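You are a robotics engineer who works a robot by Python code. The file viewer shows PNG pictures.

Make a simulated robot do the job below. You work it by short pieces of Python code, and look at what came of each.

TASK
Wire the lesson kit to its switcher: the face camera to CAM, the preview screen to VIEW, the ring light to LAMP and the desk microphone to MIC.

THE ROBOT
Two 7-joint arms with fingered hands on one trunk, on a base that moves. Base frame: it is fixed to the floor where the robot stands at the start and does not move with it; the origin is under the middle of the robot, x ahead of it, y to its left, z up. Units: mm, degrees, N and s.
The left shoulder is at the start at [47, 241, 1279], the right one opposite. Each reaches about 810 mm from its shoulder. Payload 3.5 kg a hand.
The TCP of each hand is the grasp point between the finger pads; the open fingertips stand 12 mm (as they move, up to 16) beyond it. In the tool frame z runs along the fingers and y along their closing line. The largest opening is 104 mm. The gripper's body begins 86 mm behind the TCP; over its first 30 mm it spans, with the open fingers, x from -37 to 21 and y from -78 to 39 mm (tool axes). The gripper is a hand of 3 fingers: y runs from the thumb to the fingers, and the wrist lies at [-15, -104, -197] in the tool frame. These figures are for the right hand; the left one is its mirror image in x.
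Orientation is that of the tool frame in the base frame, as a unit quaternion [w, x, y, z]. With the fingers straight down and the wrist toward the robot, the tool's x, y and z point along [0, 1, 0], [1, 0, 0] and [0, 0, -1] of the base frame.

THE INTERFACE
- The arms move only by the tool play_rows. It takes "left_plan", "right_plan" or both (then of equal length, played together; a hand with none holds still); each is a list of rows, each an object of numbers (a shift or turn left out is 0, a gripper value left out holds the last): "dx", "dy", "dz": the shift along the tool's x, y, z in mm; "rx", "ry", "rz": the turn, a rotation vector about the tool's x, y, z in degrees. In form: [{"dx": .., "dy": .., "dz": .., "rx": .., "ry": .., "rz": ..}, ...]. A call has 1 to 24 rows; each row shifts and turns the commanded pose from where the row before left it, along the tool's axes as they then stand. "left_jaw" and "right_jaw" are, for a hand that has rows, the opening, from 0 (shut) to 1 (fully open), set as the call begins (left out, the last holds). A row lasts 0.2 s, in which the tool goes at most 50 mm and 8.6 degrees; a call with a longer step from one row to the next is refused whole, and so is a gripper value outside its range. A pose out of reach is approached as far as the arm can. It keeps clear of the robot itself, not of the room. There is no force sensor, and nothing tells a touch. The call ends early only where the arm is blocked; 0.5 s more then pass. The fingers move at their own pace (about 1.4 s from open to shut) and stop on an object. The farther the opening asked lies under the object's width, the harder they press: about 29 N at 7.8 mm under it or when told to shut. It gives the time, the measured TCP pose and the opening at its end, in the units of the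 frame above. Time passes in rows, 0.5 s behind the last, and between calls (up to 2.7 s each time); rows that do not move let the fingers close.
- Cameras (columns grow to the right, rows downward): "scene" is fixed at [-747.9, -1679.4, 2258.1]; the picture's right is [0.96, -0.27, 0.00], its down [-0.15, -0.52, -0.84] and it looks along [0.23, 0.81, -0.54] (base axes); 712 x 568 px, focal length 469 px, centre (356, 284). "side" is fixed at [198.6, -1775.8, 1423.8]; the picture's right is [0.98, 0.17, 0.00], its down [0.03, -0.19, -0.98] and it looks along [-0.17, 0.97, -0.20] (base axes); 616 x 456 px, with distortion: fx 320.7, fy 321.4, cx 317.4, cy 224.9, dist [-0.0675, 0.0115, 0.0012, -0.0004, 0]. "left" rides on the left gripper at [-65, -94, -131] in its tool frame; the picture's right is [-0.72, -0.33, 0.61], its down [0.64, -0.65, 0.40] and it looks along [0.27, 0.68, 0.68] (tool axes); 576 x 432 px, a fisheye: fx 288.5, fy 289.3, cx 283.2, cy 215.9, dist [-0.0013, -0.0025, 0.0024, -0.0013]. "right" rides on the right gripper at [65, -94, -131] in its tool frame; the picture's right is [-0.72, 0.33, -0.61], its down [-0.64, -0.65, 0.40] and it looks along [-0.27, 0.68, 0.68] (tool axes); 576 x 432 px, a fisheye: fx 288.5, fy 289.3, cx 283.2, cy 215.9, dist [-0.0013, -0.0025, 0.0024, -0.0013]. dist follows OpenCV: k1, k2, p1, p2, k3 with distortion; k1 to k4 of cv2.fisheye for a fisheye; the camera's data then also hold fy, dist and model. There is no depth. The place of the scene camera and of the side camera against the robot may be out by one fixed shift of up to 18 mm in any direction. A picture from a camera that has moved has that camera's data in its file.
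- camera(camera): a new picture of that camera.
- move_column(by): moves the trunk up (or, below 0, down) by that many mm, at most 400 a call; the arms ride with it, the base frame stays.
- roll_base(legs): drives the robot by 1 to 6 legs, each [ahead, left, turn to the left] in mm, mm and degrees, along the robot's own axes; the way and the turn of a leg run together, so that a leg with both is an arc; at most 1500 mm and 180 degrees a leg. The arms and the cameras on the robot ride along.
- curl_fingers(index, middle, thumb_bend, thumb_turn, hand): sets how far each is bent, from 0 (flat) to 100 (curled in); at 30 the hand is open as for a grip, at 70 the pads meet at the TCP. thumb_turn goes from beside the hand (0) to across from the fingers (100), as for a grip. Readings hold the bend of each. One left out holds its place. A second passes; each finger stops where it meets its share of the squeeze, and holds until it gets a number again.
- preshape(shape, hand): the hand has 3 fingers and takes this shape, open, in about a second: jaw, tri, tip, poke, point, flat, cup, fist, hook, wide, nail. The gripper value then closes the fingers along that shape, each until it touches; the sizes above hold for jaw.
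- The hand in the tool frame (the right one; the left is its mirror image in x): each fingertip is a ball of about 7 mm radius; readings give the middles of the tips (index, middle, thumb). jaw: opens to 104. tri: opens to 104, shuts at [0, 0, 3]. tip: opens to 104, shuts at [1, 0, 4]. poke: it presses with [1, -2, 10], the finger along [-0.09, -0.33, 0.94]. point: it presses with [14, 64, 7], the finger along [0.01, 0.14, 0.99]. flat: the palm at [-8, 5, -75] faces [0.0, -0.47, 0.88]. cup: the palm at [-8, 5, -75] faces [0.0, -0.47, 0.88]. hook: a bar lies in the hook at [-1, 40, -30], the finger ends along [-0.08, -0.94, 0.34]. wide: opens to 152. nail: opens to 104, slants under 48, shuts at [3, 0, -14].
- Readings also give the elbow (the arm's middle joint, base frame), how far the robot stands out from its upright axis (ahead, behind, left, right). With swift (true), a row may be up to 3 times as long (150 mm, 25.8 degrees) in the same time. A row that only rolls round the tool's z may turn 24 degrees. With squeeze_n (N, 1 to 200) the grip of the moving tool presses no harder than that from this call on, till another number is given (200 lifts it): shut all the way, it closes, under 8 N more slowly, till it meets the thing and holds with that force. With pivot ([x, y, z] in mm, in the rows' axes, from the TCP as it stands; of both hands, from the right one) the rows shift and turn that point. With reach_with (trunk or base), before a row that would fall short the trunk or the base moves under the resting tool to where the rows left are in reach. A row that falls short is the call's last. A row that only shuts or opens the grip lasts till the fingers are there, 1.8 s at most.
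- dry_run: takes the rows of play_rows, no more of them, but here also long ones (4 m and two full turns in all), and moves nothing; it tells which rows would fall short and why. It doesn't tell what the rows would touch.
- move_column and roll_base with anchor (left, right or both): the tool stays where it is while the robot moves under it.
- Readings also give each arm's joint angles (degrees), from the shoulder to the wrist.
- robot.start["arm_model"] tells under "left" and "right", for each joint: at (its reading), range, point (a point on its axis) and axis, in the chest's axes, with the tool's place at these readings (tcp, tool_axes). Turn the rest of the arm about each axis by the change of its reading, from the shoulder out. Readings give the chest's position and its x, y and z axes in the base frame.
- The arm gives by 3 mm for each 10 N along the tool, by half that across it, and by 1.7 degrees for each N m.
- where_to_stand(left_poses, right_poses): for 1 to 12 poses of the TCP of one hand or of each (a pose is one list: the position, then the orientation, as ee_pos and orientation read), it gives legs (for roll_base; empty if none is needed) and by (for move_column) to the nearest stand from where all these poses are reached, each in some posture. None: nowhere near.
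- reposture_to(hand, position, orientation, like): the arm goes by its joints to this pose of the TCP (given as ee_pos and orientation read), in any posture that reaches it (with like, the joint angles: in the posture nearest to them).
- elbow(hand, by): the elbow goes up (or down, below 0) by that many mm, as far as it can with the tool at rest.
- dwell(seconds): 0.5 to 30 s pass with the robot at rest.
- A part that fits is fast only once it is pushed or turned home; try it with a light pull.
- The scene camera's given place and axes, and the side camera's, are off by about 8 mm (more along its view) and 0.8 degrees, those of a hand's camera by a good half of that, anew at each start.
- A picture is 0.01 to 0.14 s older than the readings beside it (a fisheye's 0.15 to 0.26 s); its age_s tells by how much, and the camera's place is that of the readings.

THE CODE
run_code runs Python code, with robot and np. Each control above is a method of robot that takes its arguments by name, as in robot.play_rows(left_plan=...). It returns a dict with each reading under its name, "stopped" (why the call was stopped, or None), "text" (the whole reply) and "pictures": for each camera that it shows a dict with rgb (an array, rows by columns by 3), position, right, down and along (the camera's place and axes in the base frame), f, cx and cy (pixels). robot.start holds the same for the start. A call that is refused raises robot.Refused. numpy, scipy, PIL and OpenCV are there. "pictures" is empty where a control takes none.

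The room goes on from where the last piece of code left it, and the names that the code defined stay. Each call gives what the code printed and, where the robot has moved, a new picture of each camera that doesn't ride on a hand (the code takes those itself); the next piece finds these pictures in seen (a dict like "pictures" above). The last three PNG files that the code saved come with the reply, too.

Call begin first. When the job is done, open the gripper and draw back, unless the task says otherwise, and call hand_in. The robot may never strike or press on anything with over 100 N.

Request:
begin()

```text
The code runs in /workdir/runs/start0.
t: 0.0
left_ee_pos: [561.9, 124.1, 1201.2]
left_orientation: [0.0, 0.707, 0.707, -0.001]
left_width: 103.6
left_shape: jaw
left_bend: [30.0, 30.0, 30.0, 97.0]
left_fingertips: [[-6.0, 58.2, 3.0], [10.6, 60.3, 3.6], [0.3, -59.2, 1.5]]
left_joint angles: [72.0, 9.8, -30.6, 93.7, 25.1, -114.8, 34.3]
left_elbow: [336.0, 277.2, 1190.7]
right_ee_pos: [370.9, -294.1, 1183.0]
right_orientation: [0.0, 0.707, 0.707, 0.0]
right_width: 103.8
right_shape: jaw
right_bend: [30.0, 30.0, 30.0, 97.0]
right_fingertips: [[6.1, 57.6, 3.1], [-11.3, 59.4, 4.4], [0.0, -58.3, 1.5]]
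right_joint angles: [55.7, 67.7, -19.0, 140.6, 73.4, -104.4, 55.0]
right_elbow: [160.0, -515.2, 1225.8]
trunk travel left (down, up): [-375.0, 379.0]
robot x, y, heading: [-2.2, -1.4, -0.0]
stands out: [638.0, 240.0, 344.0, 591.0]
chest position: [28.2, 0.2, 1280.8]
chest axes: [[0.9972, 0.0, -0.0753], [0.0, 1.0, 0.0], [0.0753, 0.0, 0.9972]]
at 0 s; pictures: scene, side
```

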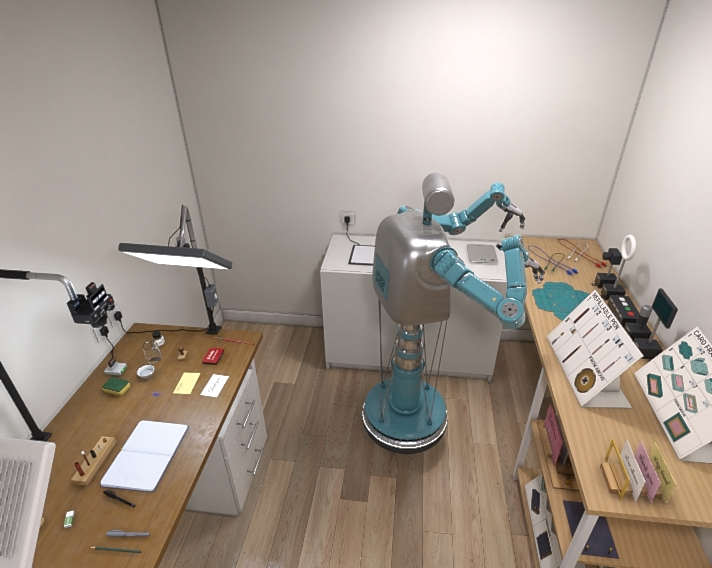

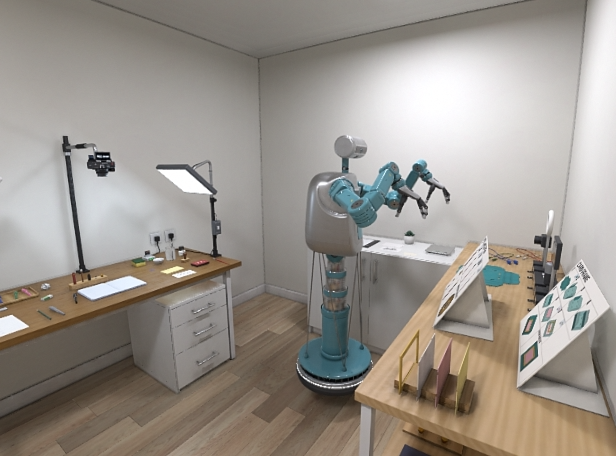

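```python
from PIL import Image
import cv2, json
print(robot.start.keys())
print(robot.start['arm_model'])
def save(pic,name,scale=1,crop=None):
    im=pic['rgb'] if isinstance(pic,dict) else pic
    im=np.asarray(im)
    if crop: im=im[crop[1]:crop[3],crop[0]:crop[2]]
    if scale!=1: im=cv2.resize(im,None,fx=scale,fy=scale,interpolation=cv2.INTER_CUBIC)
    Image.fromarray(im).save(name)
l=robot.camera(camera='left'); r=robot.camera(camera='right')
print(l['text']); print({k:v for k,v in l['pictures']['left'].items() if k!='rgb'})
save(l['pictures']['left'],'l.png',2); save(r['pictures']['right'],'r.png',2)
save(robot.start['pictures']['scene'],'s.png',5,(500,210,712,420))
```

```text
dict_keys(['stopped', 'text', 't', 'left_ee_pos', 'left_orientation', 'left_width', 'left_shape', 'left_bend', 'left_fingertips', 'left_joint angles', 'left_elbow', 'right_ee_pos', 'right_orientation', 'right_width', 'right_shape', 'right_bend', 'right_fingertips', 'right_joint angles', 'right_elbow', 'trunk travel left (down, up)', 'robot x, y, heading', 'stands out', 'chest position', 'chest axes', 'pictures', 'arm_model'])
{'left': {'at': [72.02, 9.82, -30.55, 93.73, 25.12, -114.82, 34.25], 'range': [[-66.0, 170.0], [-23.0, 147.0], [-147.0, 147.0], [2.0, 144.0], [-164.0, 164.0], [-115.0, 115.0], [-172.0, 172.0]], 'point': [[20.0, 173.5, 0.0], [20.0, 240.5, 0.0], [104.8, 255.9, -27.5], [312.7, 277.6, -69.0], [365.7, 236.0, -4.0], [420.0, 139.3, 149.4], [456.3, 139.3, 108.1]], 'axis': [[0.0, -1.0, 0.0], [0.3087, 0.0, 0.9512], [-0.9372, -0.1706, 0.3041], [-0.0172, -0.8485, -0.5289], [-0.2866, 0.5109, -0.8105], [-0.4223, -0.8267, -0.3719], [-0.6603, -0.0006, 0.751]], 'slides': [False, False, False, False, False, False, False], 'tcp': [539.0, 124.3, -39.4], 'tool_axes': [[-0.0005, 1.0, 0.0003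], [0.9972, 0.0005, 0.0754], [0.0754, 0.0003, -0.9972]]}, 'right': {'at': [55.69, 67.69, -18.98, 140.65, 73.38, -104.38, 55.02], 'range': [[-66.0, 170.0], [-23.0, 147.0], [-147.0, 147.0], [2.0, 144.0], [-164.0, 164.0], [-115.0, 115.0], [-172.0, 172.0]], 'point': [[20.0, -173.5, 0.0], [20.0, -240.5, 0.0], [48.4, -324.2, -19.4], [137.0, -516.0, -47.0], [182.6, -459.4, 12.0], [230.6, -309.2, 116.7], [266.9, -309.2, 75.4]], 'axis': [[0.0, -1.0, 0.0], [-0.5637, 0.0, -0.826], [0.3135, -0.9252, -0.214], [-0.5393, -0.3589, 0.7618], [0.2532, 0.7937, 0.5532], [0.6154, -0.5733, 0.5409], [0.6602, 0.0, -0.7511]], 'slides': [False, False, False, False, False, False, False], 'tcp': [349.6, -294.1, -72.1], 'tool_axes': [[0.0, 1.0, 0.0], [0.9972, 0.0, 0.0753], [0.0753, 0.0, -0.9972]]}}
taken
{'position': array([ 468.9,   59.9, 1332.9]), 'right': array([-0.3246, -0.7196, -0.6139]), 'down': array([-0.6522,  0.6402, -0.4056]), 'along': array([ 0.685 ,  0.2688, -0.6772]), 'f': 288.5, 'cx': 283.2, 'cy': 215.9, 'fy': 289.3, 'dist': array([-0.0013, -0.0025,  0.0024, -0.0013]), 'model': 'fisheye', 'age_s': 0.18}
at 0 s; pictures: l.png, r.png, s.png
```

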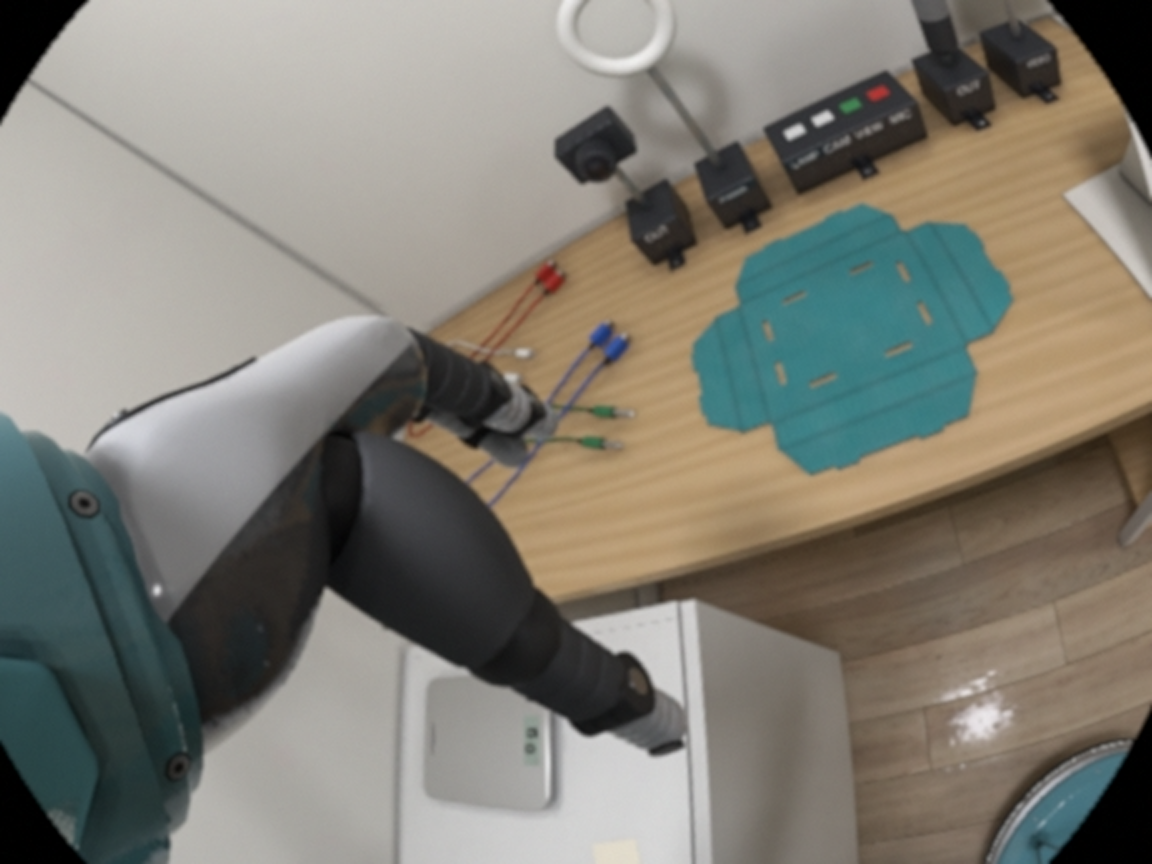

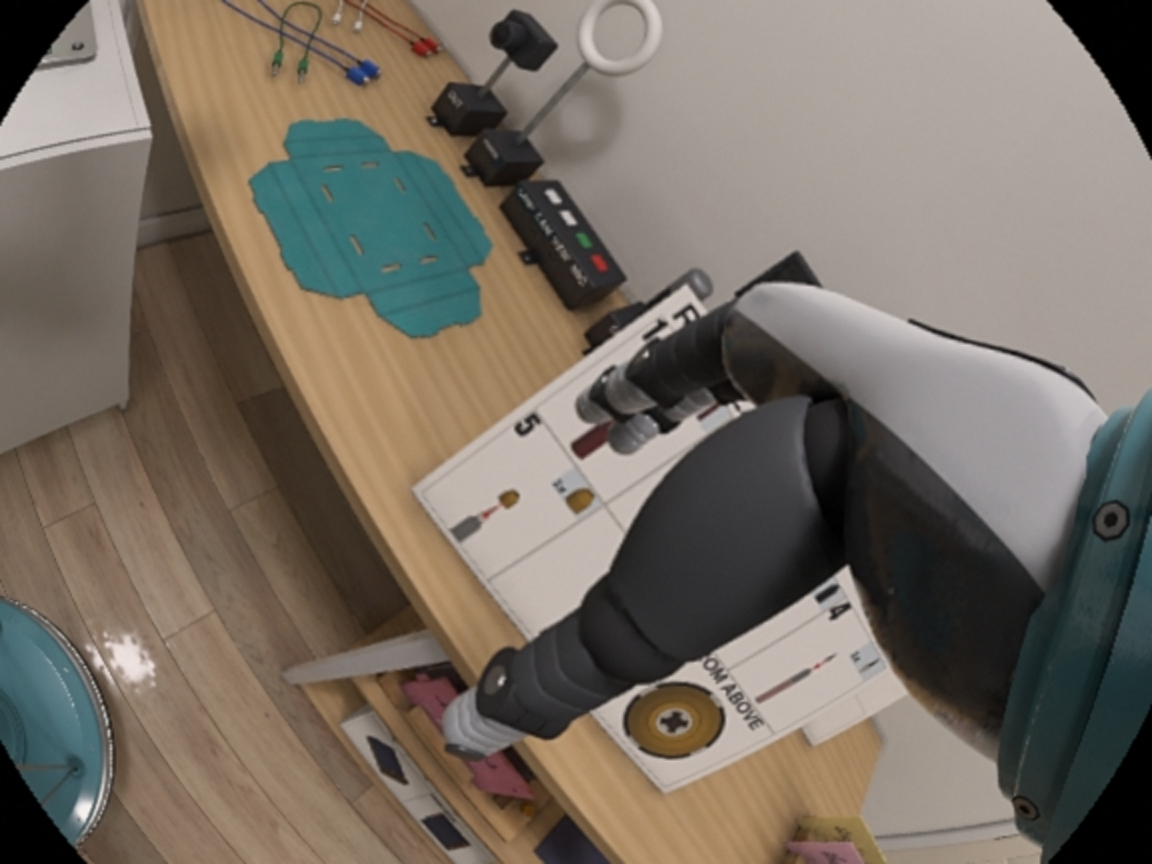

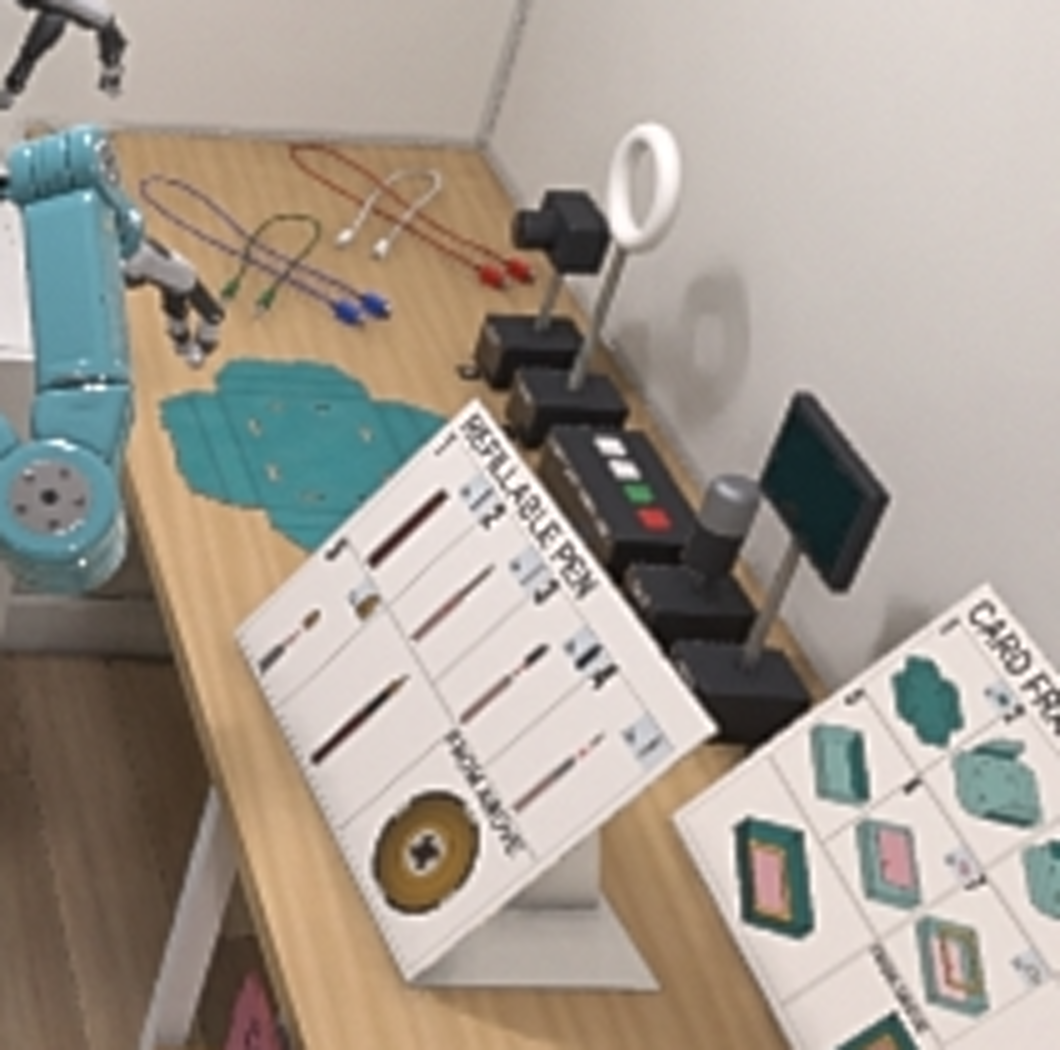

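```python
from scipy.spatial.transform import Rotation as Rot
from scipy.optimize import least_squares
import pickle, os
np.set_printoptions(precision=1,suppress=True,linewidth=150)
def camR(p): return np.array([p['right'],p['down'],p['along']]).T
def KK(p): return np.array([[p['f'],0,p['cx']],[0,p.get('fy',p['f']),p['cy']],[0,0,1.]])
def ray_c(p,uv):
    uv=np.asarray(uv,float).reshape(-1,2)
    x=(uv[:,0]-p['cx'])/p['f']; y=(uv[:,1]-p['cy'])/p.get('fy',p['f'])
    if p.get('model')=='fisheye':
        td=np.hypot(x,y); k=p['dist']; t=td.copy()
        for _ in range(10):
            t=td/(1+k[0]*t**2+k[1]*t**4+k[2]*t**6+k[3]*t**8)
        s=np.sin(t)/np.maximum(td,1e-9)
        d=np.stack([x*s,y*s,np.cos(t)],1)
    elif 'dist' in p and p['dist'] is not None:
        u=cv2.undistortPoints(uv.reshape(-1,1,2),KK(p),np.array(p['dist'])).reshape(-1,2)
        d=np.c_[u,np.ones(len(u))]
    else: d=np.stack([x,y,np.ones(len(x))],1)
    return d/np.linalg.norm(d,axis=1,keepdims=True)
def ray(p,uv):
    d=ray_c(p,uv)@camR(p).T
    return d[0] if np.ndim(uv)==1 else d
def proj_c(p,c):
    c=np.asarray(c,float).reshape(-1,3)
    if p.get('model')=='fisheye':
        r=np.hypot(c[:,0],c[:,1]); t=np.arctan2(r,c[:,2]); k=p['dist']
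        td=t*(1+k[0]*t**2+k[1]*t**4+k[2]*t**6+k[3]*t**8); s=td/np.maximum(r,1e-9)
        uv=np.stack([c[:,0]*s*p['f']+p['cx'],c[:,1]*s*p['fy']+p['cy']],1)
    elif 'dist' in p and p['dist'] is not None:
        uv=cv2.projectPoints(c,np.zeros(3),np.zeros(3),KK(p),np.array(p['dist']))[0].reshape(-1,2)
    else: uv=np.stack([c[:,0]/c[:,2]*p['f']+p['cx'],c[:,1]/c[:,2]*p['f']+p['cy']],1)
    return uv
def proj(p,X):
    X=np.asarray(X,float)
    uv=proj_c(p,(X.reshape(-1,3)-p['position'])@camR(p))
    return uv[0] if X.ndim==1 else uv
def tri(obs):
    A=np.zeros((3,3)); b=np.zeros(3)
    for p,uv in obs:
        d=ray(p,uv); M=np.eye(3)-np.outer(d,d); A+=M; b+=M@p['position']
    X=np.linalg.solve(A,b)
    return X,[float(np.round(np.linalg.norm(proj(p,X)-uv),1)) for p,uv in obs]
def onplane(p,uv,ax,val):
    d=ray(p,uv); o=np.array(p['position']); return o+d*(val-o[ax])/d[ax]
L0=l['pictures']['left']; R0=r['pictures']['right']; S0=robot.start['pictures']['scene']; D0=robot.start['pictures']['side']
def h(*a): return (np.array(a)+.5)/2-.5
def sc(u,v): return np.array([(u+.5)/5-.5+500,(v+.5)/5-.5+210])
for n,a,b,c in [('red btn',(878,94),(599,263),(654,519)),('white1',(794,131),(553,196),(608,444)),('blue1',(602,335),(369,69),(374,305)),('blue2',(616,348),(357,76),(347,312)),('red1',(546,273),(431,45),(519,268)),('green1',(604,411),(303,67),(267,297)),('green2',(593,442),(277,61),(232,289)),('ring',(615,22),(620,32),(645,186))]:
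    print(n,tri([(L0,h(*a)),(R0,h(*b))]),tri([(L0,h(*a)),(R0,h(*b)),(S0,sc(*c))]))
```

```text
red btn (array([ 974.8, -318.7,  908.6]), [0.1, 0.1]) (array([ 970.7, -311.8,  930.3]), [6.2, 6.2, 6.8])
white1 (array([1018.7, -207.5,  912.2]), [0.3, 0.2]) (array([1014. , -202.5,  934.3]), [6.0, 6.5, 6.8])
blue1 (array([1027.8,  144.4,  865.8]), [0.7, 0.6]) (array([1015.5,  139.7,  895.4]), [5.6, 7.0, 6.3])
blue2 (array([994. , 139.7, 863.6]), [0.7, 0.6]) (array([975.4, 132.8, 898.1]), [5.2, 7.4, 6.1])
red1 (array([1228.5,  159.3,  867.2]), [0.3, 0.2]) (array([1228.6,  160.9,  889.4]), [6.2, 5.7, 7.2])
green1 (array([930.1, 195.1, 859.5]), [1.1, 0.9]) (array([905.3, 181. , 902.1]), [4.8, 8.7, 6.1])
green2 (array([906.2, 226.3, 856.9]), [1.4, 1.2]) (array([879.3, 208.2, 902.4]), [4.3, 9.1, 5.9])
ring (array([1059.5, -113.3, 1143.5]), [0.1, 0.1]) (array([1069.6, -108.2, 1158.1]), [8.7, 5.9, 7.3])
at 0 s; pictures: none, as the robot has not moved
```

```python
def ortho(p,x0,x1,y0,y1,z,res=1.0,name=None,grid=100,T=None):
    # image: up=+x, left=+y
    xs=np.arange(x1,x0,-res); ys=np.arange(y1,y0,-res)
    X,Y=np.meshgrid(xs,ys,indexing='ij')
    P=np.stack([X.ravel(),Y.ravel(),np.full(X.size,z)],1)
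    if T is not None: P=T(P)
    uv=proj(p,P).astype(np.float32)
    im=cv2.remap(np.asarray(p['rgb']),uv[:,0].reshape(X.shape),uv[:,1].reshape(X.shape),cv2.INTER_CUBIC)
    im=np.ascontiguousarray(im)
    if grid:
        for x in np.arange(np.ceil(x0/grid)*grid,x1,grid):
            r_=int(round((x1-x)/res)); cv2.line(im,(0,r_),(12,r_),(255,0,0),1); cv2.putText(im,str(int(x)),(14,r_+4),0,0.4,(255,0,0),1)
            for y in np.arange(np.ceil(y0/grid)*grid,y1,grid):
                cv2.drawMarker(im,(int(round((y1-y)/res)),r_),(255,255,0),0,5,1)
        for y in np.arange(np.ceil(y0/grid)*grid,y1,grid):
            c_=int(round((y1-y)/res)); cv2.line(im,(c_,0),(c_,12),(255,0,0),1); cv2.putText(im,str(int(y)),(c_-12,24),0,0.4,(255,0,0),1)
    if name: Image.fromarray(im).save(name)
    return im
ortho(L0,200,1500,-900,900,855,1.6,'l.png'); ortho(R0,200,1500,-900,900,855,1.6,'r.png'); ortho(S0,-600,1600,-1300,1200,855,2.2,'s.png',200);
```

```text
at 0 s; pictures: l.png, r.png, s.png
```

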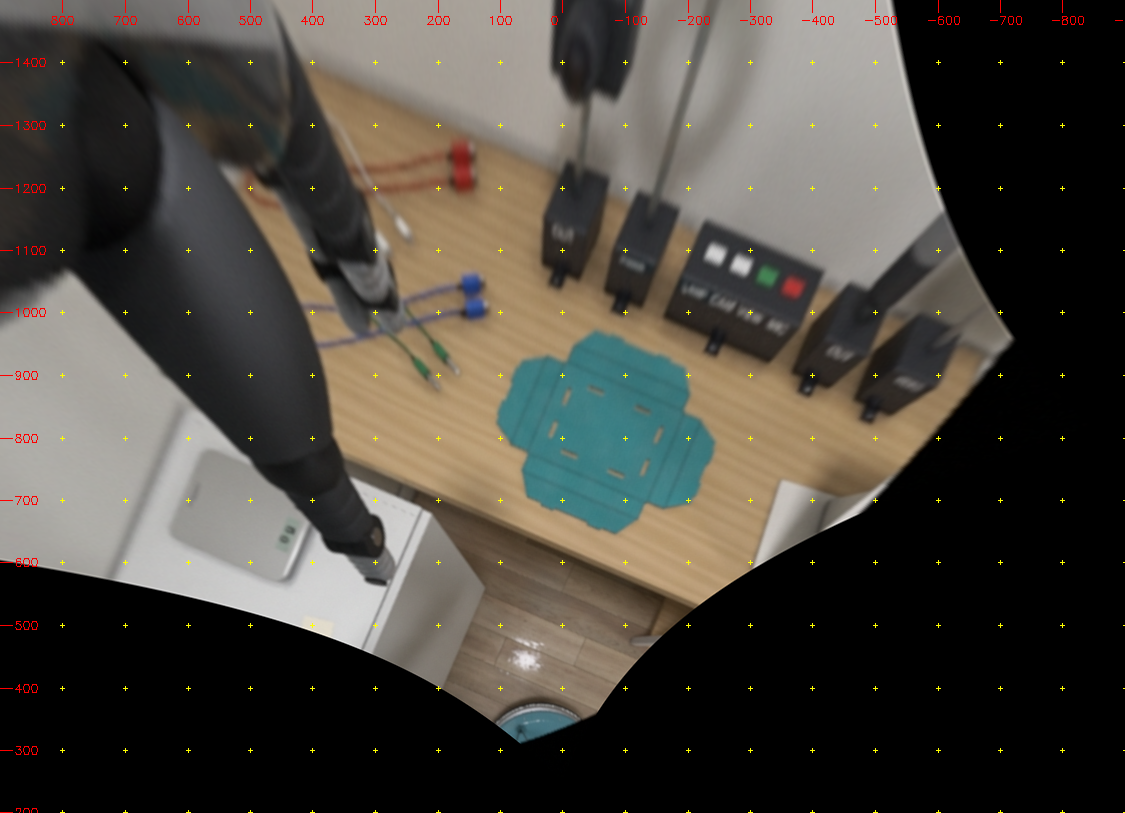

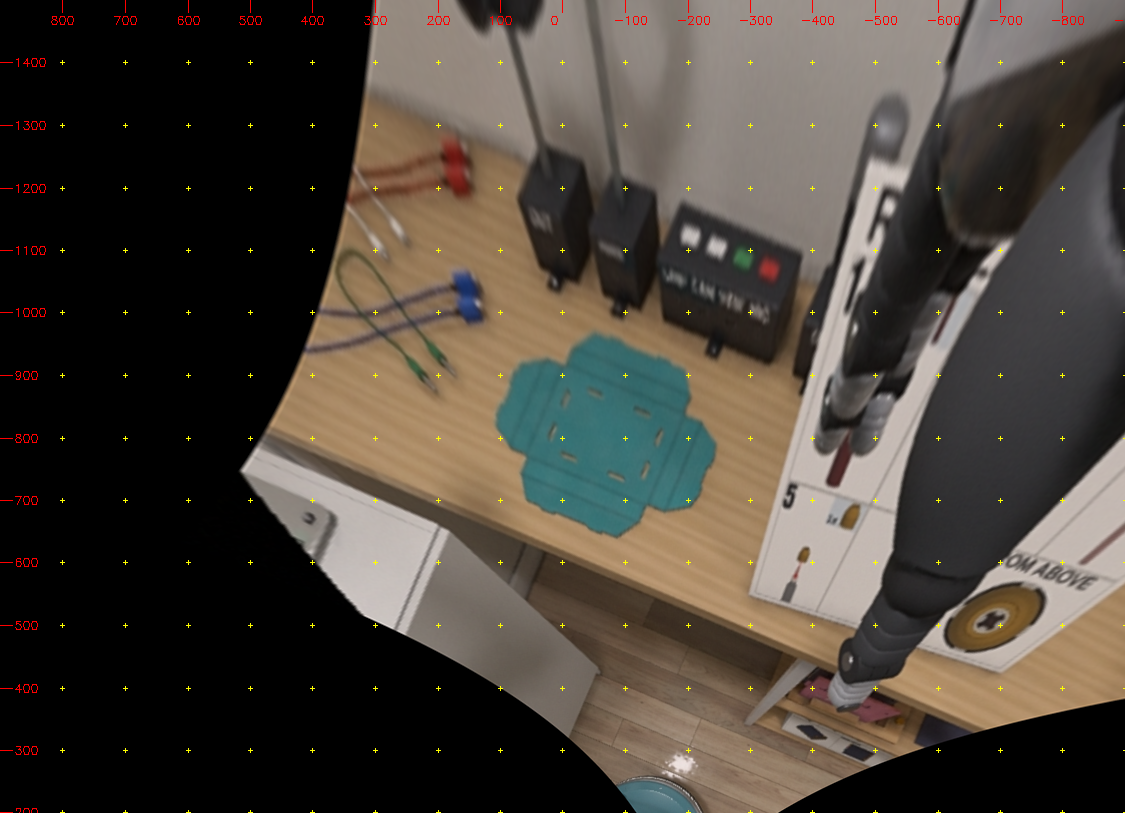

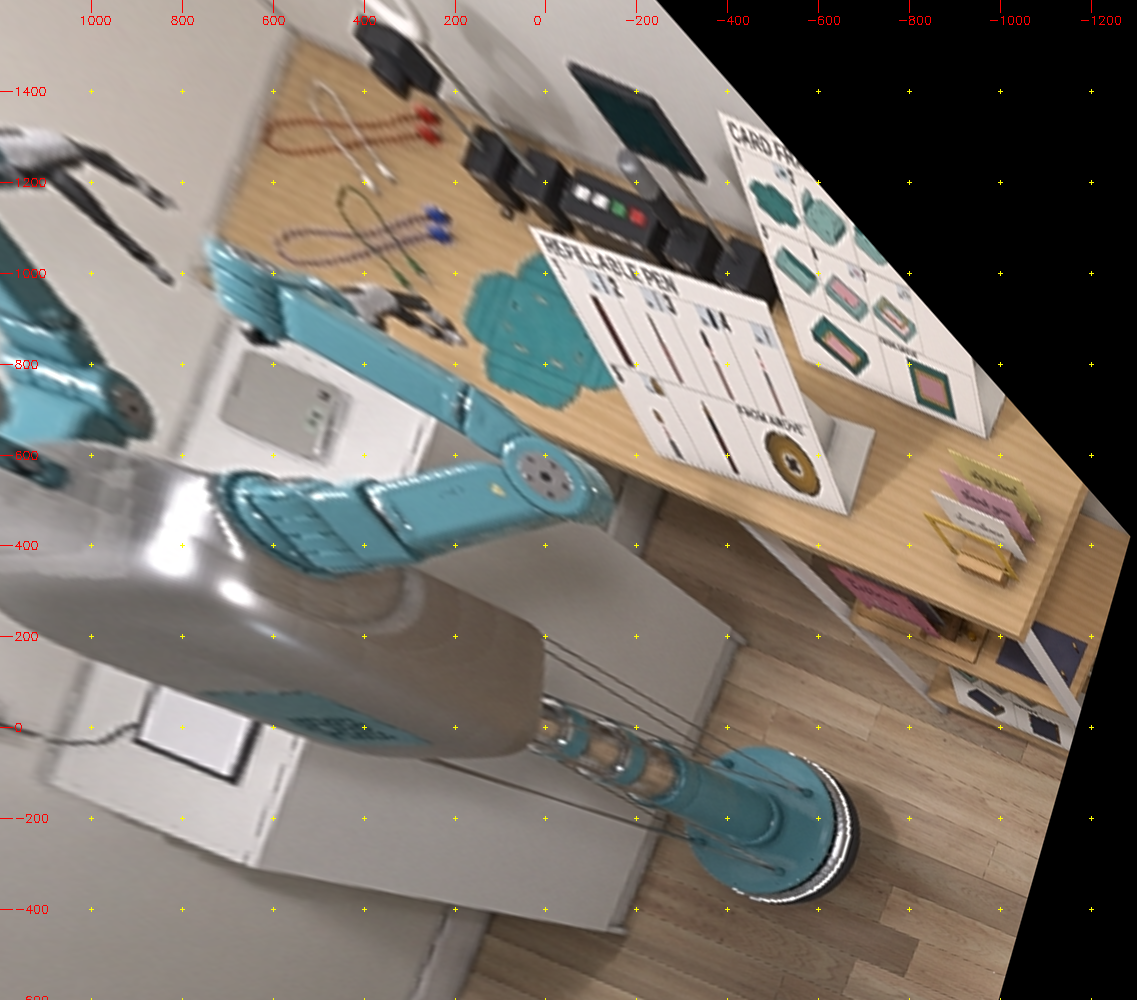

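```python
TH=np.radians(-22.0)
def setB(th):
    global RB,TH
    TH=th; RB=Rot.from_euler('z',th).as_matrix()
setB(TH)
def toB(X): return np.asarray(X,float)@RB
def frB(X): return np.asarray(X,float)@RB.T
def onB(p,uv,ax,val):
    d=toB(ray(p,uv)); o=toB(p['position']); return o+d*(val-o[ax])/d[ax]
print('leg floor',onB(R0,h(290,678),2,0),onB(L0,h(1124,542),2,0))
print('cab corner top',toB(tri([(L0,h(694,600)),(R0,h(150,130))])[0]),'floor',onB(L0,h(838,652),2,0),onB(R0,h(126,406),2,0))
print('board bl',onB(R0,h(412,488),2,860),'br',onB(R0,h(666,793),2,860),'base back',onB(L0,h(1064,195),2,857))
for b in(-50,-60,-70,-80): print('board top',onB(R0,h(688,285),1,b))
print('edge',onB(L0,h(535,603),2,855),onB(L0,h(1150,410),2,855),onB(R0,h(290,385),2,855))
print('cam head',toB(tri([(L0,h(597,163)),(R0,h(503,38))])[0]))
print('ring',toB([1059.5,-113.3,1143.5]))
```

```text
leg floor [ 594.4 -219.7    0. ] [ 601.2 -208.5    0. ]
cab corner top [555.3 465.5 820.6] floor [582.3 494.4   0. ] [559.  501.8   0. ]
board bl [618.7 -70.3 860. ] br [ 654.4 -489.1  860. ] base back [807.2 -49.3 857. ]
board top [ 846.5  -50.  1082.6]
board top [ 760.3  -60.  1122.1]
board top [ 674.1  -70.  1161.7]
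board top [ 587.9  -80.  1201.2]
edge [586.6 641.3 855. ] [568.6   3.  855. ] [565.6  66.  855. ]
cam head [ 982.1  401.9 1028.3]
ring [1024.8  291.8 1143.5]
at 0 s; pictures: none, as the robot has not moved
```

```python
ST={'r':robot.start}
def upd(res):
    if 'left_ee_pos' in res: ST['r']=res
    if res.get('stopped'): print('STOPPED:',res['stopped'])
    return res
def q2R(q): return Rot.from_quat([q[1],q[2],q[3],q[0]]).as_matrix()
def R2q(R):
    q=Rot.from_matrix(R).as_quat(); return [float(q[3]),float(q[0]),float(q[1]),float(q[2])]
def pose(hd,res=None):
    res=res or ST['r']; return np.array(res[hd+'_ee_pos'],float),q2R(res[hd+'_orientation'])
def poseB(hd,res=None):
    p,R=pose(hd,res); return toB(p),RB.T@R
def rows_between(p0,R0_,p1,R1_,step=40,astep=7.5,nmin=1):
    rv=Rot.from_matrix(R0_.T@R1_).as_rotvec()
    n=max(nmin,int(np.ceil(np.linalg.norm(p1-p0)/step)),int(np.ceil(np.degrees(np.linalg.norm(rv))/astep)))
    rows=[];R=R0_.copy(); dR=Rot.from_rotvec(rv/n).as_matrix(); rd=np.degrees(rv/n)
    for i in range(n):
        d=R.T@((p1-p0)/n)
        rows.append(dict(dx=float(d[0]),dy=float(d[1]),dz=float(d[2]),rx=float(rd[0]),ry=float(rd[1]),rz=float(rd[2])))
        R=R@dR
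    return rows
def plan(hd,wps,step=40,astep=7.5):
    p,R=poseB(hd); rows=[]
    for p1,R1 in wps:
        p1=p if p1 is None else np.array(p1,float); R1=R if R1 is None else R1
        rows+=rows_between(p,R,p1,R1,step,astep); p,R=p1,R1
    return rows
def play(hd,rows,jaw=None,**kw):
    res=None
    for i in range(0,len(rows),24):
        a={hd+'_plan':rows[i:i+24]}
        if jaw is not None and i==0: a[hd+'_jaw']=jaw
        res=upd(robot.play_rows(**a,**kw))
        if res.get('stopped'): break
    return res
def go(hd,p=None,R=None,step=40,astep=7.5,jaw=None,**kw):
    return play(hd,plan(hd,[(p,R)],step,astep),jaw,**kw)
def dry(hd,wps):
    p,R=poseB(hd); rows=[]
    for p1,R1 in wps:
        p1=p if p1 is None else np.array(p1,float); R1=R if R1 is None else R1
        rows+=rows_between(p,R,p1,R1,150,25); p,R=p1,R1
    return robot.dry_run(**{hd+'_plan':rows})['text']
def show(hd=None):
    r_=ST['r']
    for h_ in ([hd] if hd else ['left','right']):
        p,R=poseB(h_)
        print(h_,'B',p,'x',np.round(R[:,0],3).tolist(),'y',np.round(R[:,1],3).tolist(),'z',np.round(R[:,2],3).tolist(),'w',r_[h_+'_width'],'J',r_[h_+'_joint angles'],'elbow',toB(r_[h_+'_elbow']))
    xy=r_['robot x, y, heading']; print('t',r_['t'],'baseB',toB([xy[0],xy[1],0])[:2],'hdg',round(xy[2]-np.degrees(TH),1),'chest',toB(r_['chest position']),'tilt',round(np.degrees(np.arcsin(-r_['chest axes'][0][2])),1),r_['trunk travel left (down, up)'])
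DOWN=np.array([[0,1,0],[1,0,0],[0,0,-1.]]).T
def Rz(d): return Rot.from_euler('z',d,degrees=True).as_matrix()
def Ry(d): return Rot.from_euler('y',d,degrees=True).as_matrix()
def Rx(d): return Rot.from_euler('x',d,degrees=True).as_matrix()
def drive(a,b,hdg=None,**kw):
    # straight translation to bench coords, then turn
    xy=ST['r']['robot x, y, heading']; cur=np.array([xy[0],xy[1],0]); d=Rz(xy[2]).T@(frB([a,b,0])-cur)
    legs=[]
    if np.hypot(d[0],d[1])>3: legs.append([float(d[0]),float(d[1]),0])
    if hdg is not None:
        t=hdg+np.degrees(TH)-xy[2]
        if abs(t)>0.5: legs.append([0,0,float(t)])
    return upd(robot.roll_base(legs=legs,**kw))
p,R=poseB('right'); go('right',p+[0,0,60]); show()
res=upd(robot.roll_base(legs=[[0,0,-22]])); show()
res=drive(200,120); print(res['text']); show()
```

```text
left B [ 474.8  325.5 1201.6] x [-0.375, 0.927, -0.001] y [0.927, 0.375, -0.001] z [-0.001, -0.002, -1.0] w 103.6 J [72.0, 9.8, -30.6, 93.7, 25.1, -114.8, 34.3] elbow [ 207.7  382.9 1190.7]
right B [ 453.4 -134.3 1244. ] x [-0.375, 0.927, 0.0] y [0.927, 0.375, 0.0] z [0.0, 0.0, -1.0] w 103.8 J [77.9, 66.6, -29.8, 134.1, 82.5, -109.3, 55.8] elbow [ 359.  -404.7 1265.6]
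t 0.9 baseB [-1.5 -2.1] hdg 22.0 chest [  25.1   10.3 1282.1] tilt 4.3 [-375.0, 379.0]
left B [ 561.6  126.4 1200.9] x [-0.002, 1.0, 0.001] y [1.0, 0.003, -0.002] z [-0.002, 0.001, -1.0] w 103.6 J [71.9, 9.8, -30.6, 93.7, 25.1, -114.8, 34.3] elbow [ 331.2  280.4 1189.8]
right B [ 372.5 -293.  1243.5] x [-0.002, 1.0, 0.0] y [1.0, 0.002, 0.0] z [0.0, 0.0, -1.0] w 103.8 J [77.8, 66.5, -29.8, 134.2, 82.4, -109.3, 55.8] elbow [ 183.3 -510.7 1267.1]
t 2.6 baseB [-2.   0.4] hdg 0.1 chest [  28.1    0.7 1282.6] tilt 4.3 [-376.0, 378.0]
t: 4.7
left_ee_pos: [797.7, -57.0, 1200.8]
left_orientation: [-0.001, 0.828, 0.56, 0.0]
left_width: 103.6
left_shape: jaw
left_bend: [30.0, 30.0, 30.0, 97.0]
left_fingertips: [[-6.0, 58.2, 3.0], [10.6, 60.3, 3.6], [0.3, -59.2, 1.5]]
left_joint angles: [71.9, 9.8, -30.6, 93.7, 25.1, -114.7, 34.3]
left_elbow: [644.3, 167.9, 1190.0]
right_ee_pos: [463.9, -373.0, 1242.7]
right_orientation: [0.0, 0.828, 0.56, 0.0]
right_width: 103.8
right_shape: jaw
right_bend: [30.0, 30.0, 30.0, 97.0]
right_fingertips: [[6.1, 57.6, 3.1], [-11.3, 59.4, 4.4], [0.0, -58.3, 1.5]]
right_joint angles: [77.8, 66.5, -29.8, 134.2, 82.4, -109.3, 55.8]
right_elbow: [206.0, -502.5, 1266.8]
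trunk travel left (down, up): [-376.0, 378.0]
robot x, y, heading: [226.1, 39.5, -22.1]
stands out: [638.0, 240.0, 344.0, 586.0]
chest position: [255.2, 25.2, 1281.2]
chest axes: [[0.9256, -0.3709, -0.0753], [0.372, 0.9283, -0.0003], [0.07, -0.0278, 0.9972]]
left B [ 761.   246.  1200.8] x [-0.002, 1.0, 0.001] y [1.0, 0.003, -0.002] z [-0.002, 0.001, -1.0] w 103.6 J [71.9, 9.8, -30.6, 93.7, 25.1, -114.7, 34.3] elbow [ 534.5  397.  1190. ]
right B [ 569.8 -172.1 1242.7] x [-0.002, 1.0, 0.0] y [1.0, 0.002, 0.0] z [0.0, 0.0, -1.0] w 103.8 J [77.8, 66.5, -29.8, 134.2, 82.4, -109.3, 55.8] elbow [ 379.2 -388.7 1266.8]
t 4.7 baseB [194.8 121.3] hdg -0.1 chest [ 227.2  119.  1281.2] tilt 4.3 [-376.0, 378.0]
at 5 s; pictures: scene, side
```

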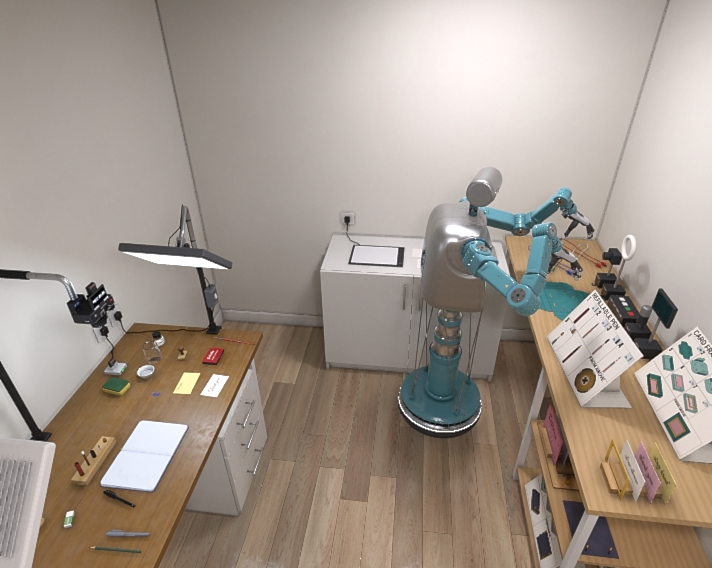

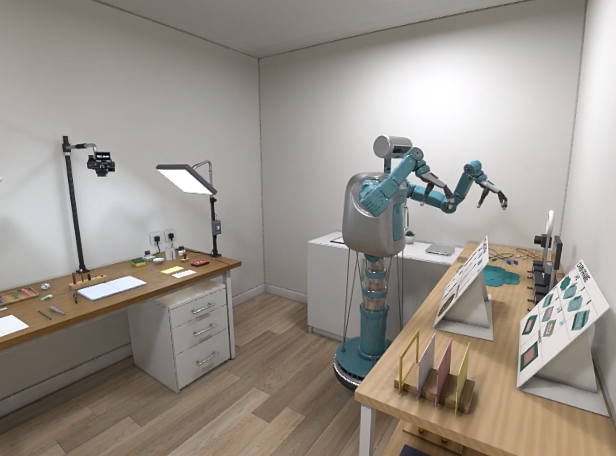

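```python
PICS=[]
def snap(hd,name=None,scale=2,crop=None):
    res=robot.camera(camera=hd); p=dict(res['pictures'][hd]); 
    p['hand']=hd; p['tp'],p['tR']=pose(hd); p['id']=len(PICS); p['base']=ST['r']['robot x, y, heading']
    PICS.append(p)
    if name: save(p,name,scale,crop)
    return p
go('left',[660,300,1200],DOWN)
res=drive(300,120)
res=upd(robot.preshape(shape='tip',hand='left')); print(res['left_fingertips'],res['left_bend'])
res=play('left',[{}],jaw=0.15); print(res['left_fingertips'],res['left_bend'],res['left_width'])
show()
p=snap('left','l.png'); print(robot.camera(camera='left').keys())
print(p['tR'].T@(p['position']-p['tp']), np.round(p['tR'].T@camR(p),4).tolist())
p=snap('right','r.png')
print(p['tR'].T@(p['position']-p['tp']), np.round(p['tR'].T@camR(p),4).tolist())
```

```text
[[-0.8, 56.2, 3.4], [9.1, -2.9, -42.8], [0.3, -59.2, 1.5]] [31.0, 90.0, 30.0, 97.0]
[[-1.5, 4.2, 0.5], [9.4, -4.0, -48.9], [-1.1, -7.6, 0.8]] [72.0, 94.0, 65.0, 100.0] 14.8
left B [ 763.3  298.1 1200.5] x [-0.004, 1.0, 0.001] y [1.0, 0.004, -0.002] z [-0.002, 0.001, -1.0] w 14.8 J [75.4, 35.6, -41.8, 121.2, 54.3, -115.6, 58.1] elbow [ 600.1  521.6 1219.1]
right B [ 673.5 -174.3 1242.3] x [-0.002, 1.0, 0.0] y [1.0, 0.002, 0.0] z [0.0, 0.0, -1.0] w 103.8 J [77.4, 66.7, -29.8, 134.3, 82.2, -109.0, 55.8] elbow [ 485.2 -395.3 1267. ]
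t 10.4 baseB [302.2 120.2] hdg 0.1 chest [ 329.2  119.2 1283.4] tilt 4.2 [-377.0, 377.0]
dict_keys(['stopped', 'text', 'taken', 'pictures'])
[ -64.   -94.2 -130.2] [[-0.7183, 0.6422, 0.2673], [-0.3256, -0.65, 0.6866], [0.6146, 0.4062, 0.6761]]
[  65.8  -94.2 -132. ] [[-0.7185, -0.6417, -0.2684], [0.3269, -0.652, 0.6842], [-0.614, 0.4039, 0.6781]]
at 10 s; pictures: scene, side, l.png, r.png
```

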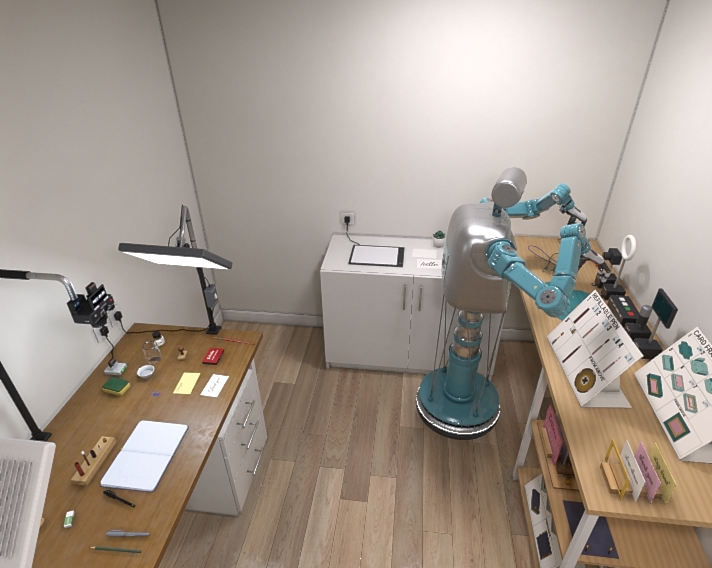

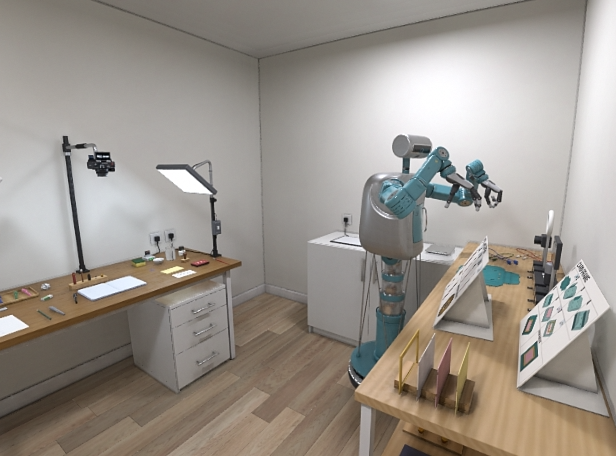

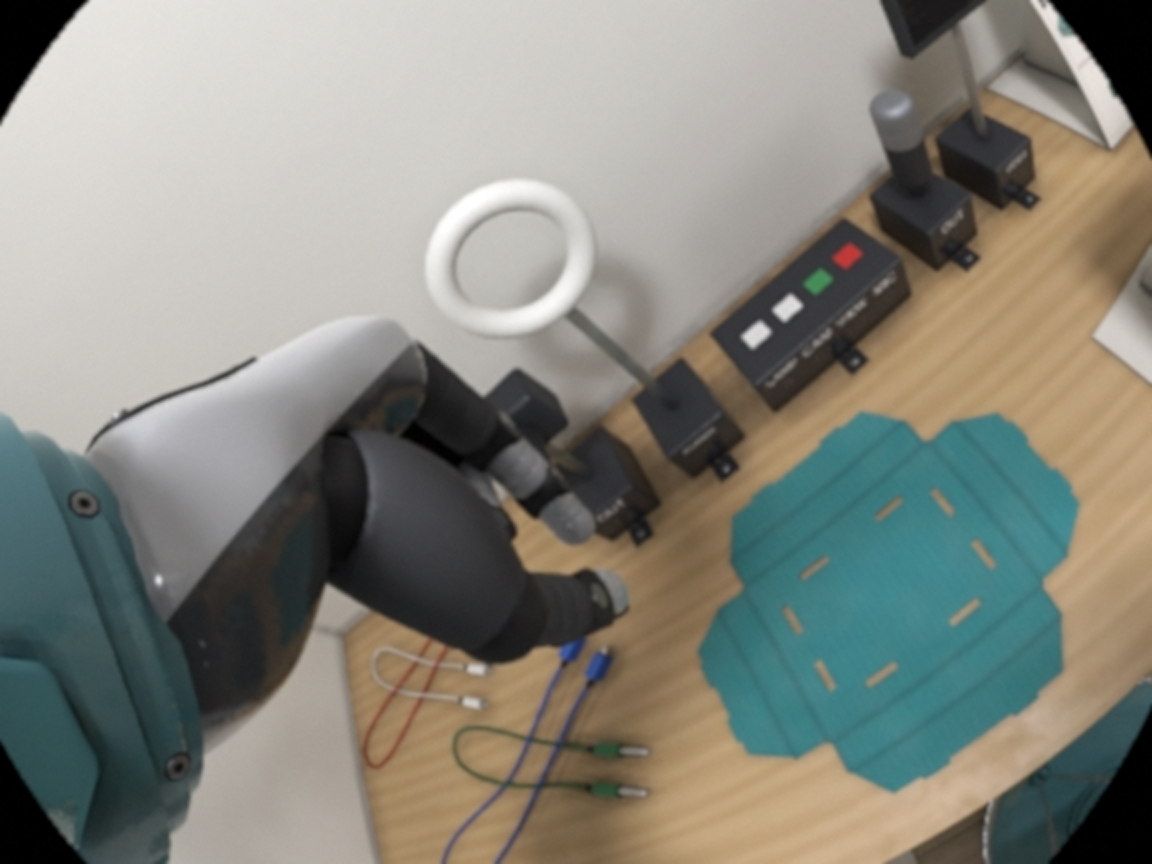

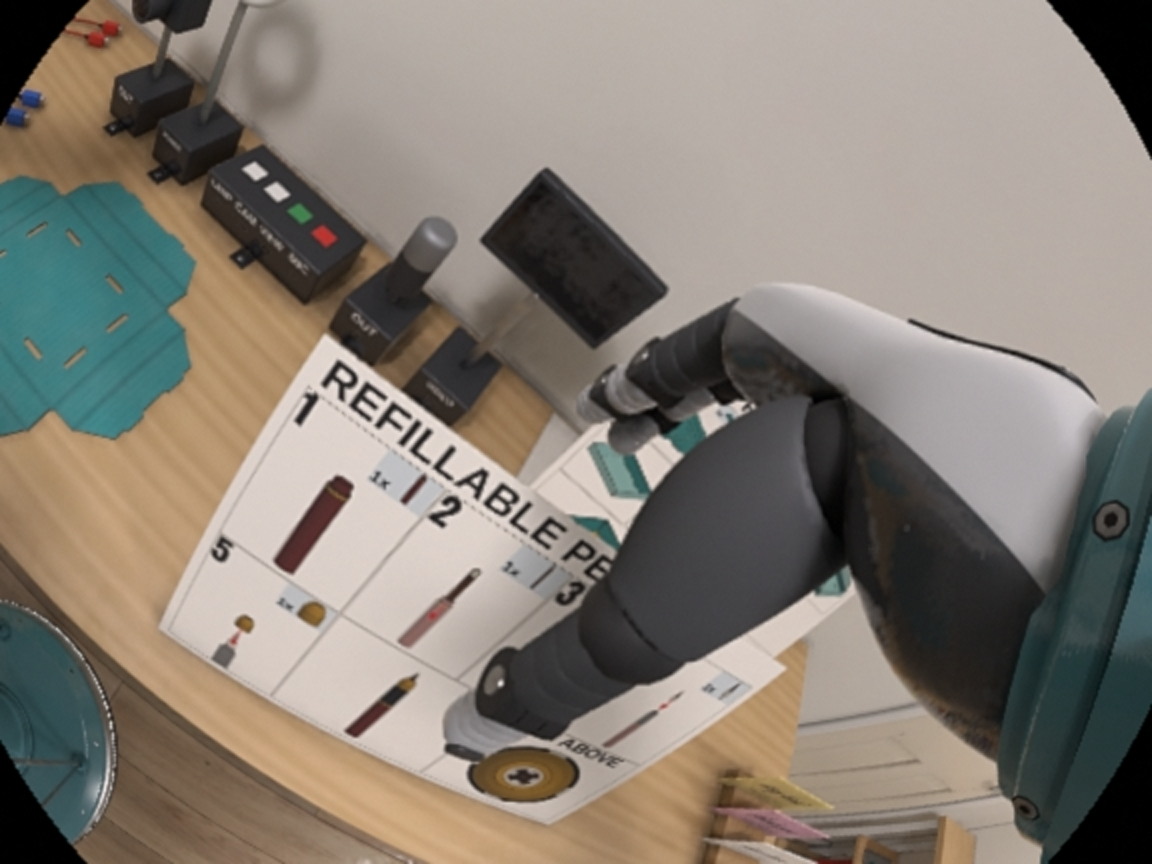

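```python
print('board top L',toB(tri([(R0,h(688,285)),(PICS[1],h(327,336))])[0]),'top R', onB(PICS[1],h(786,669),2,1130))
Rl=Ry(-40)@DOWN
print(Rl)
print(dry('left',[([800,280,1050],Rl),([820,280,940],Rl)]))
```

```text
board top L [ 770.1  -59.2 1117.6] top R [ 792.9 -460.3 1130. ]
[[ 0.   0.8  0.6]
 [ 1.   0.   0. ]
 [ 0.   0.6 -0.8]]
every row is in reach
left fingertips at the last pose, as now bent (base frame): [[869.0, -51.0, 941.0], [837.0, -26.0, 974.0], [861.0, -47.0, 934.0]]
at 10 s; pictures: scene, side
```

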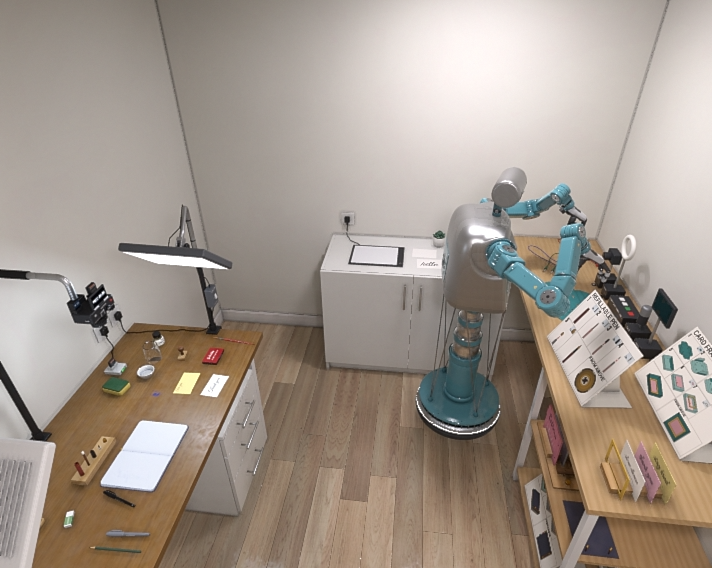

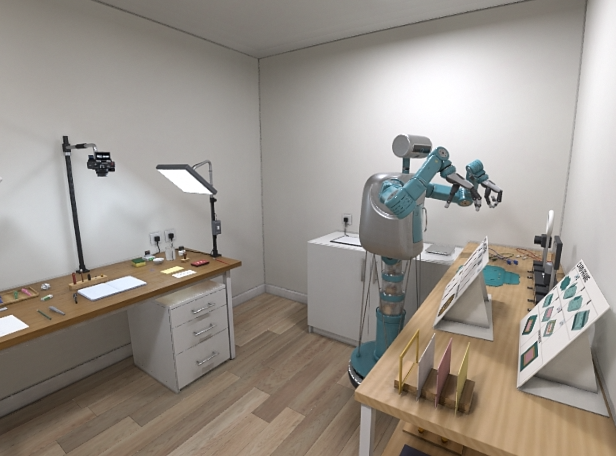

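```python
def still(hd,s=0.5):
    upd(robot.dwell(seconds=s))
def view(p,cB,w=200,hh=100,res=0.25,name=None,gam=0.55,n=(0,),up=(0,0,1),grid=0):
    # virtual upright pinhole view aimed at cB; res = mm per px at cB
    o=toB(p['position']); d=np.array(cB,float)-o; D=np.linalg.norm(d); d/=D
    r_=np.cross(d,up); r_/=np.linalg.norm(r_); dn=np.cross(d,r_)
    U,V=np.meshgrid(np.arange(-w/2,w/2,res),np.arange(-hh/2,hh/2,res))
    P=np.array(cB)+U[...,None]*r_+V[...,None]*dn
    uv=proj(p,frB(P.reshape(-1,3))).astype(np.float32)
    im=cv2.remap(np.asarray(p['rgb']),uv[:,0].reshape(U.shape),uv[:,1].reshape(U.shape),cv2.INTER_CUBIC)
    im=(255*(im/255.)**gam).astype(np.uint8)
    if name: Image.fromarray(im).save(name)
    return im
go('left',[800,300,1050],Rl); still('left'); p=snap('left'); show('left')
go('left',[880,300,940],Rl); still('left'); p=snap('left','l.png'); show('left')
view(p,[981,200,885],480,140,0.4,'v.png');
```

```text
left B [ 800.6  300.7 1050.9] x [0.004, 1.0, -0.001] y [0.766, -0.002, 0.642] z [0.642, -0.004, -0.766] w 14.9 J [43.3, 50.6, -67.6, 131.6, -20.2, -74.4, 80.6] elbow [ 489.9  576.3 1123.5]
t 12.5 baseB [302.2 120.2] hdg 0.1 chest [ 329.1  118.3 1284.2] tilt 4.2 [-377.0, 377.0]
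left B [881.5 300.7 937.4] x [-0.007, 1.0, -0.0] y [0.766, 0.005, 0.643] z [0.643, 0.004, -0.766] w 14.9 J [40.7, 38.9, -69.3, 99.4, -32.3, -55.5, 92.1] elbow [ 504.8  528.4 1084.1]
t 14.4 baseB [302.2 120.2] hdg 0.1 chest [ 328.7  117.7 1282.2] tilt 4.3 [-377.0, 377.0]
at 14 s; pictures: scene, side, l.png, v.png
```

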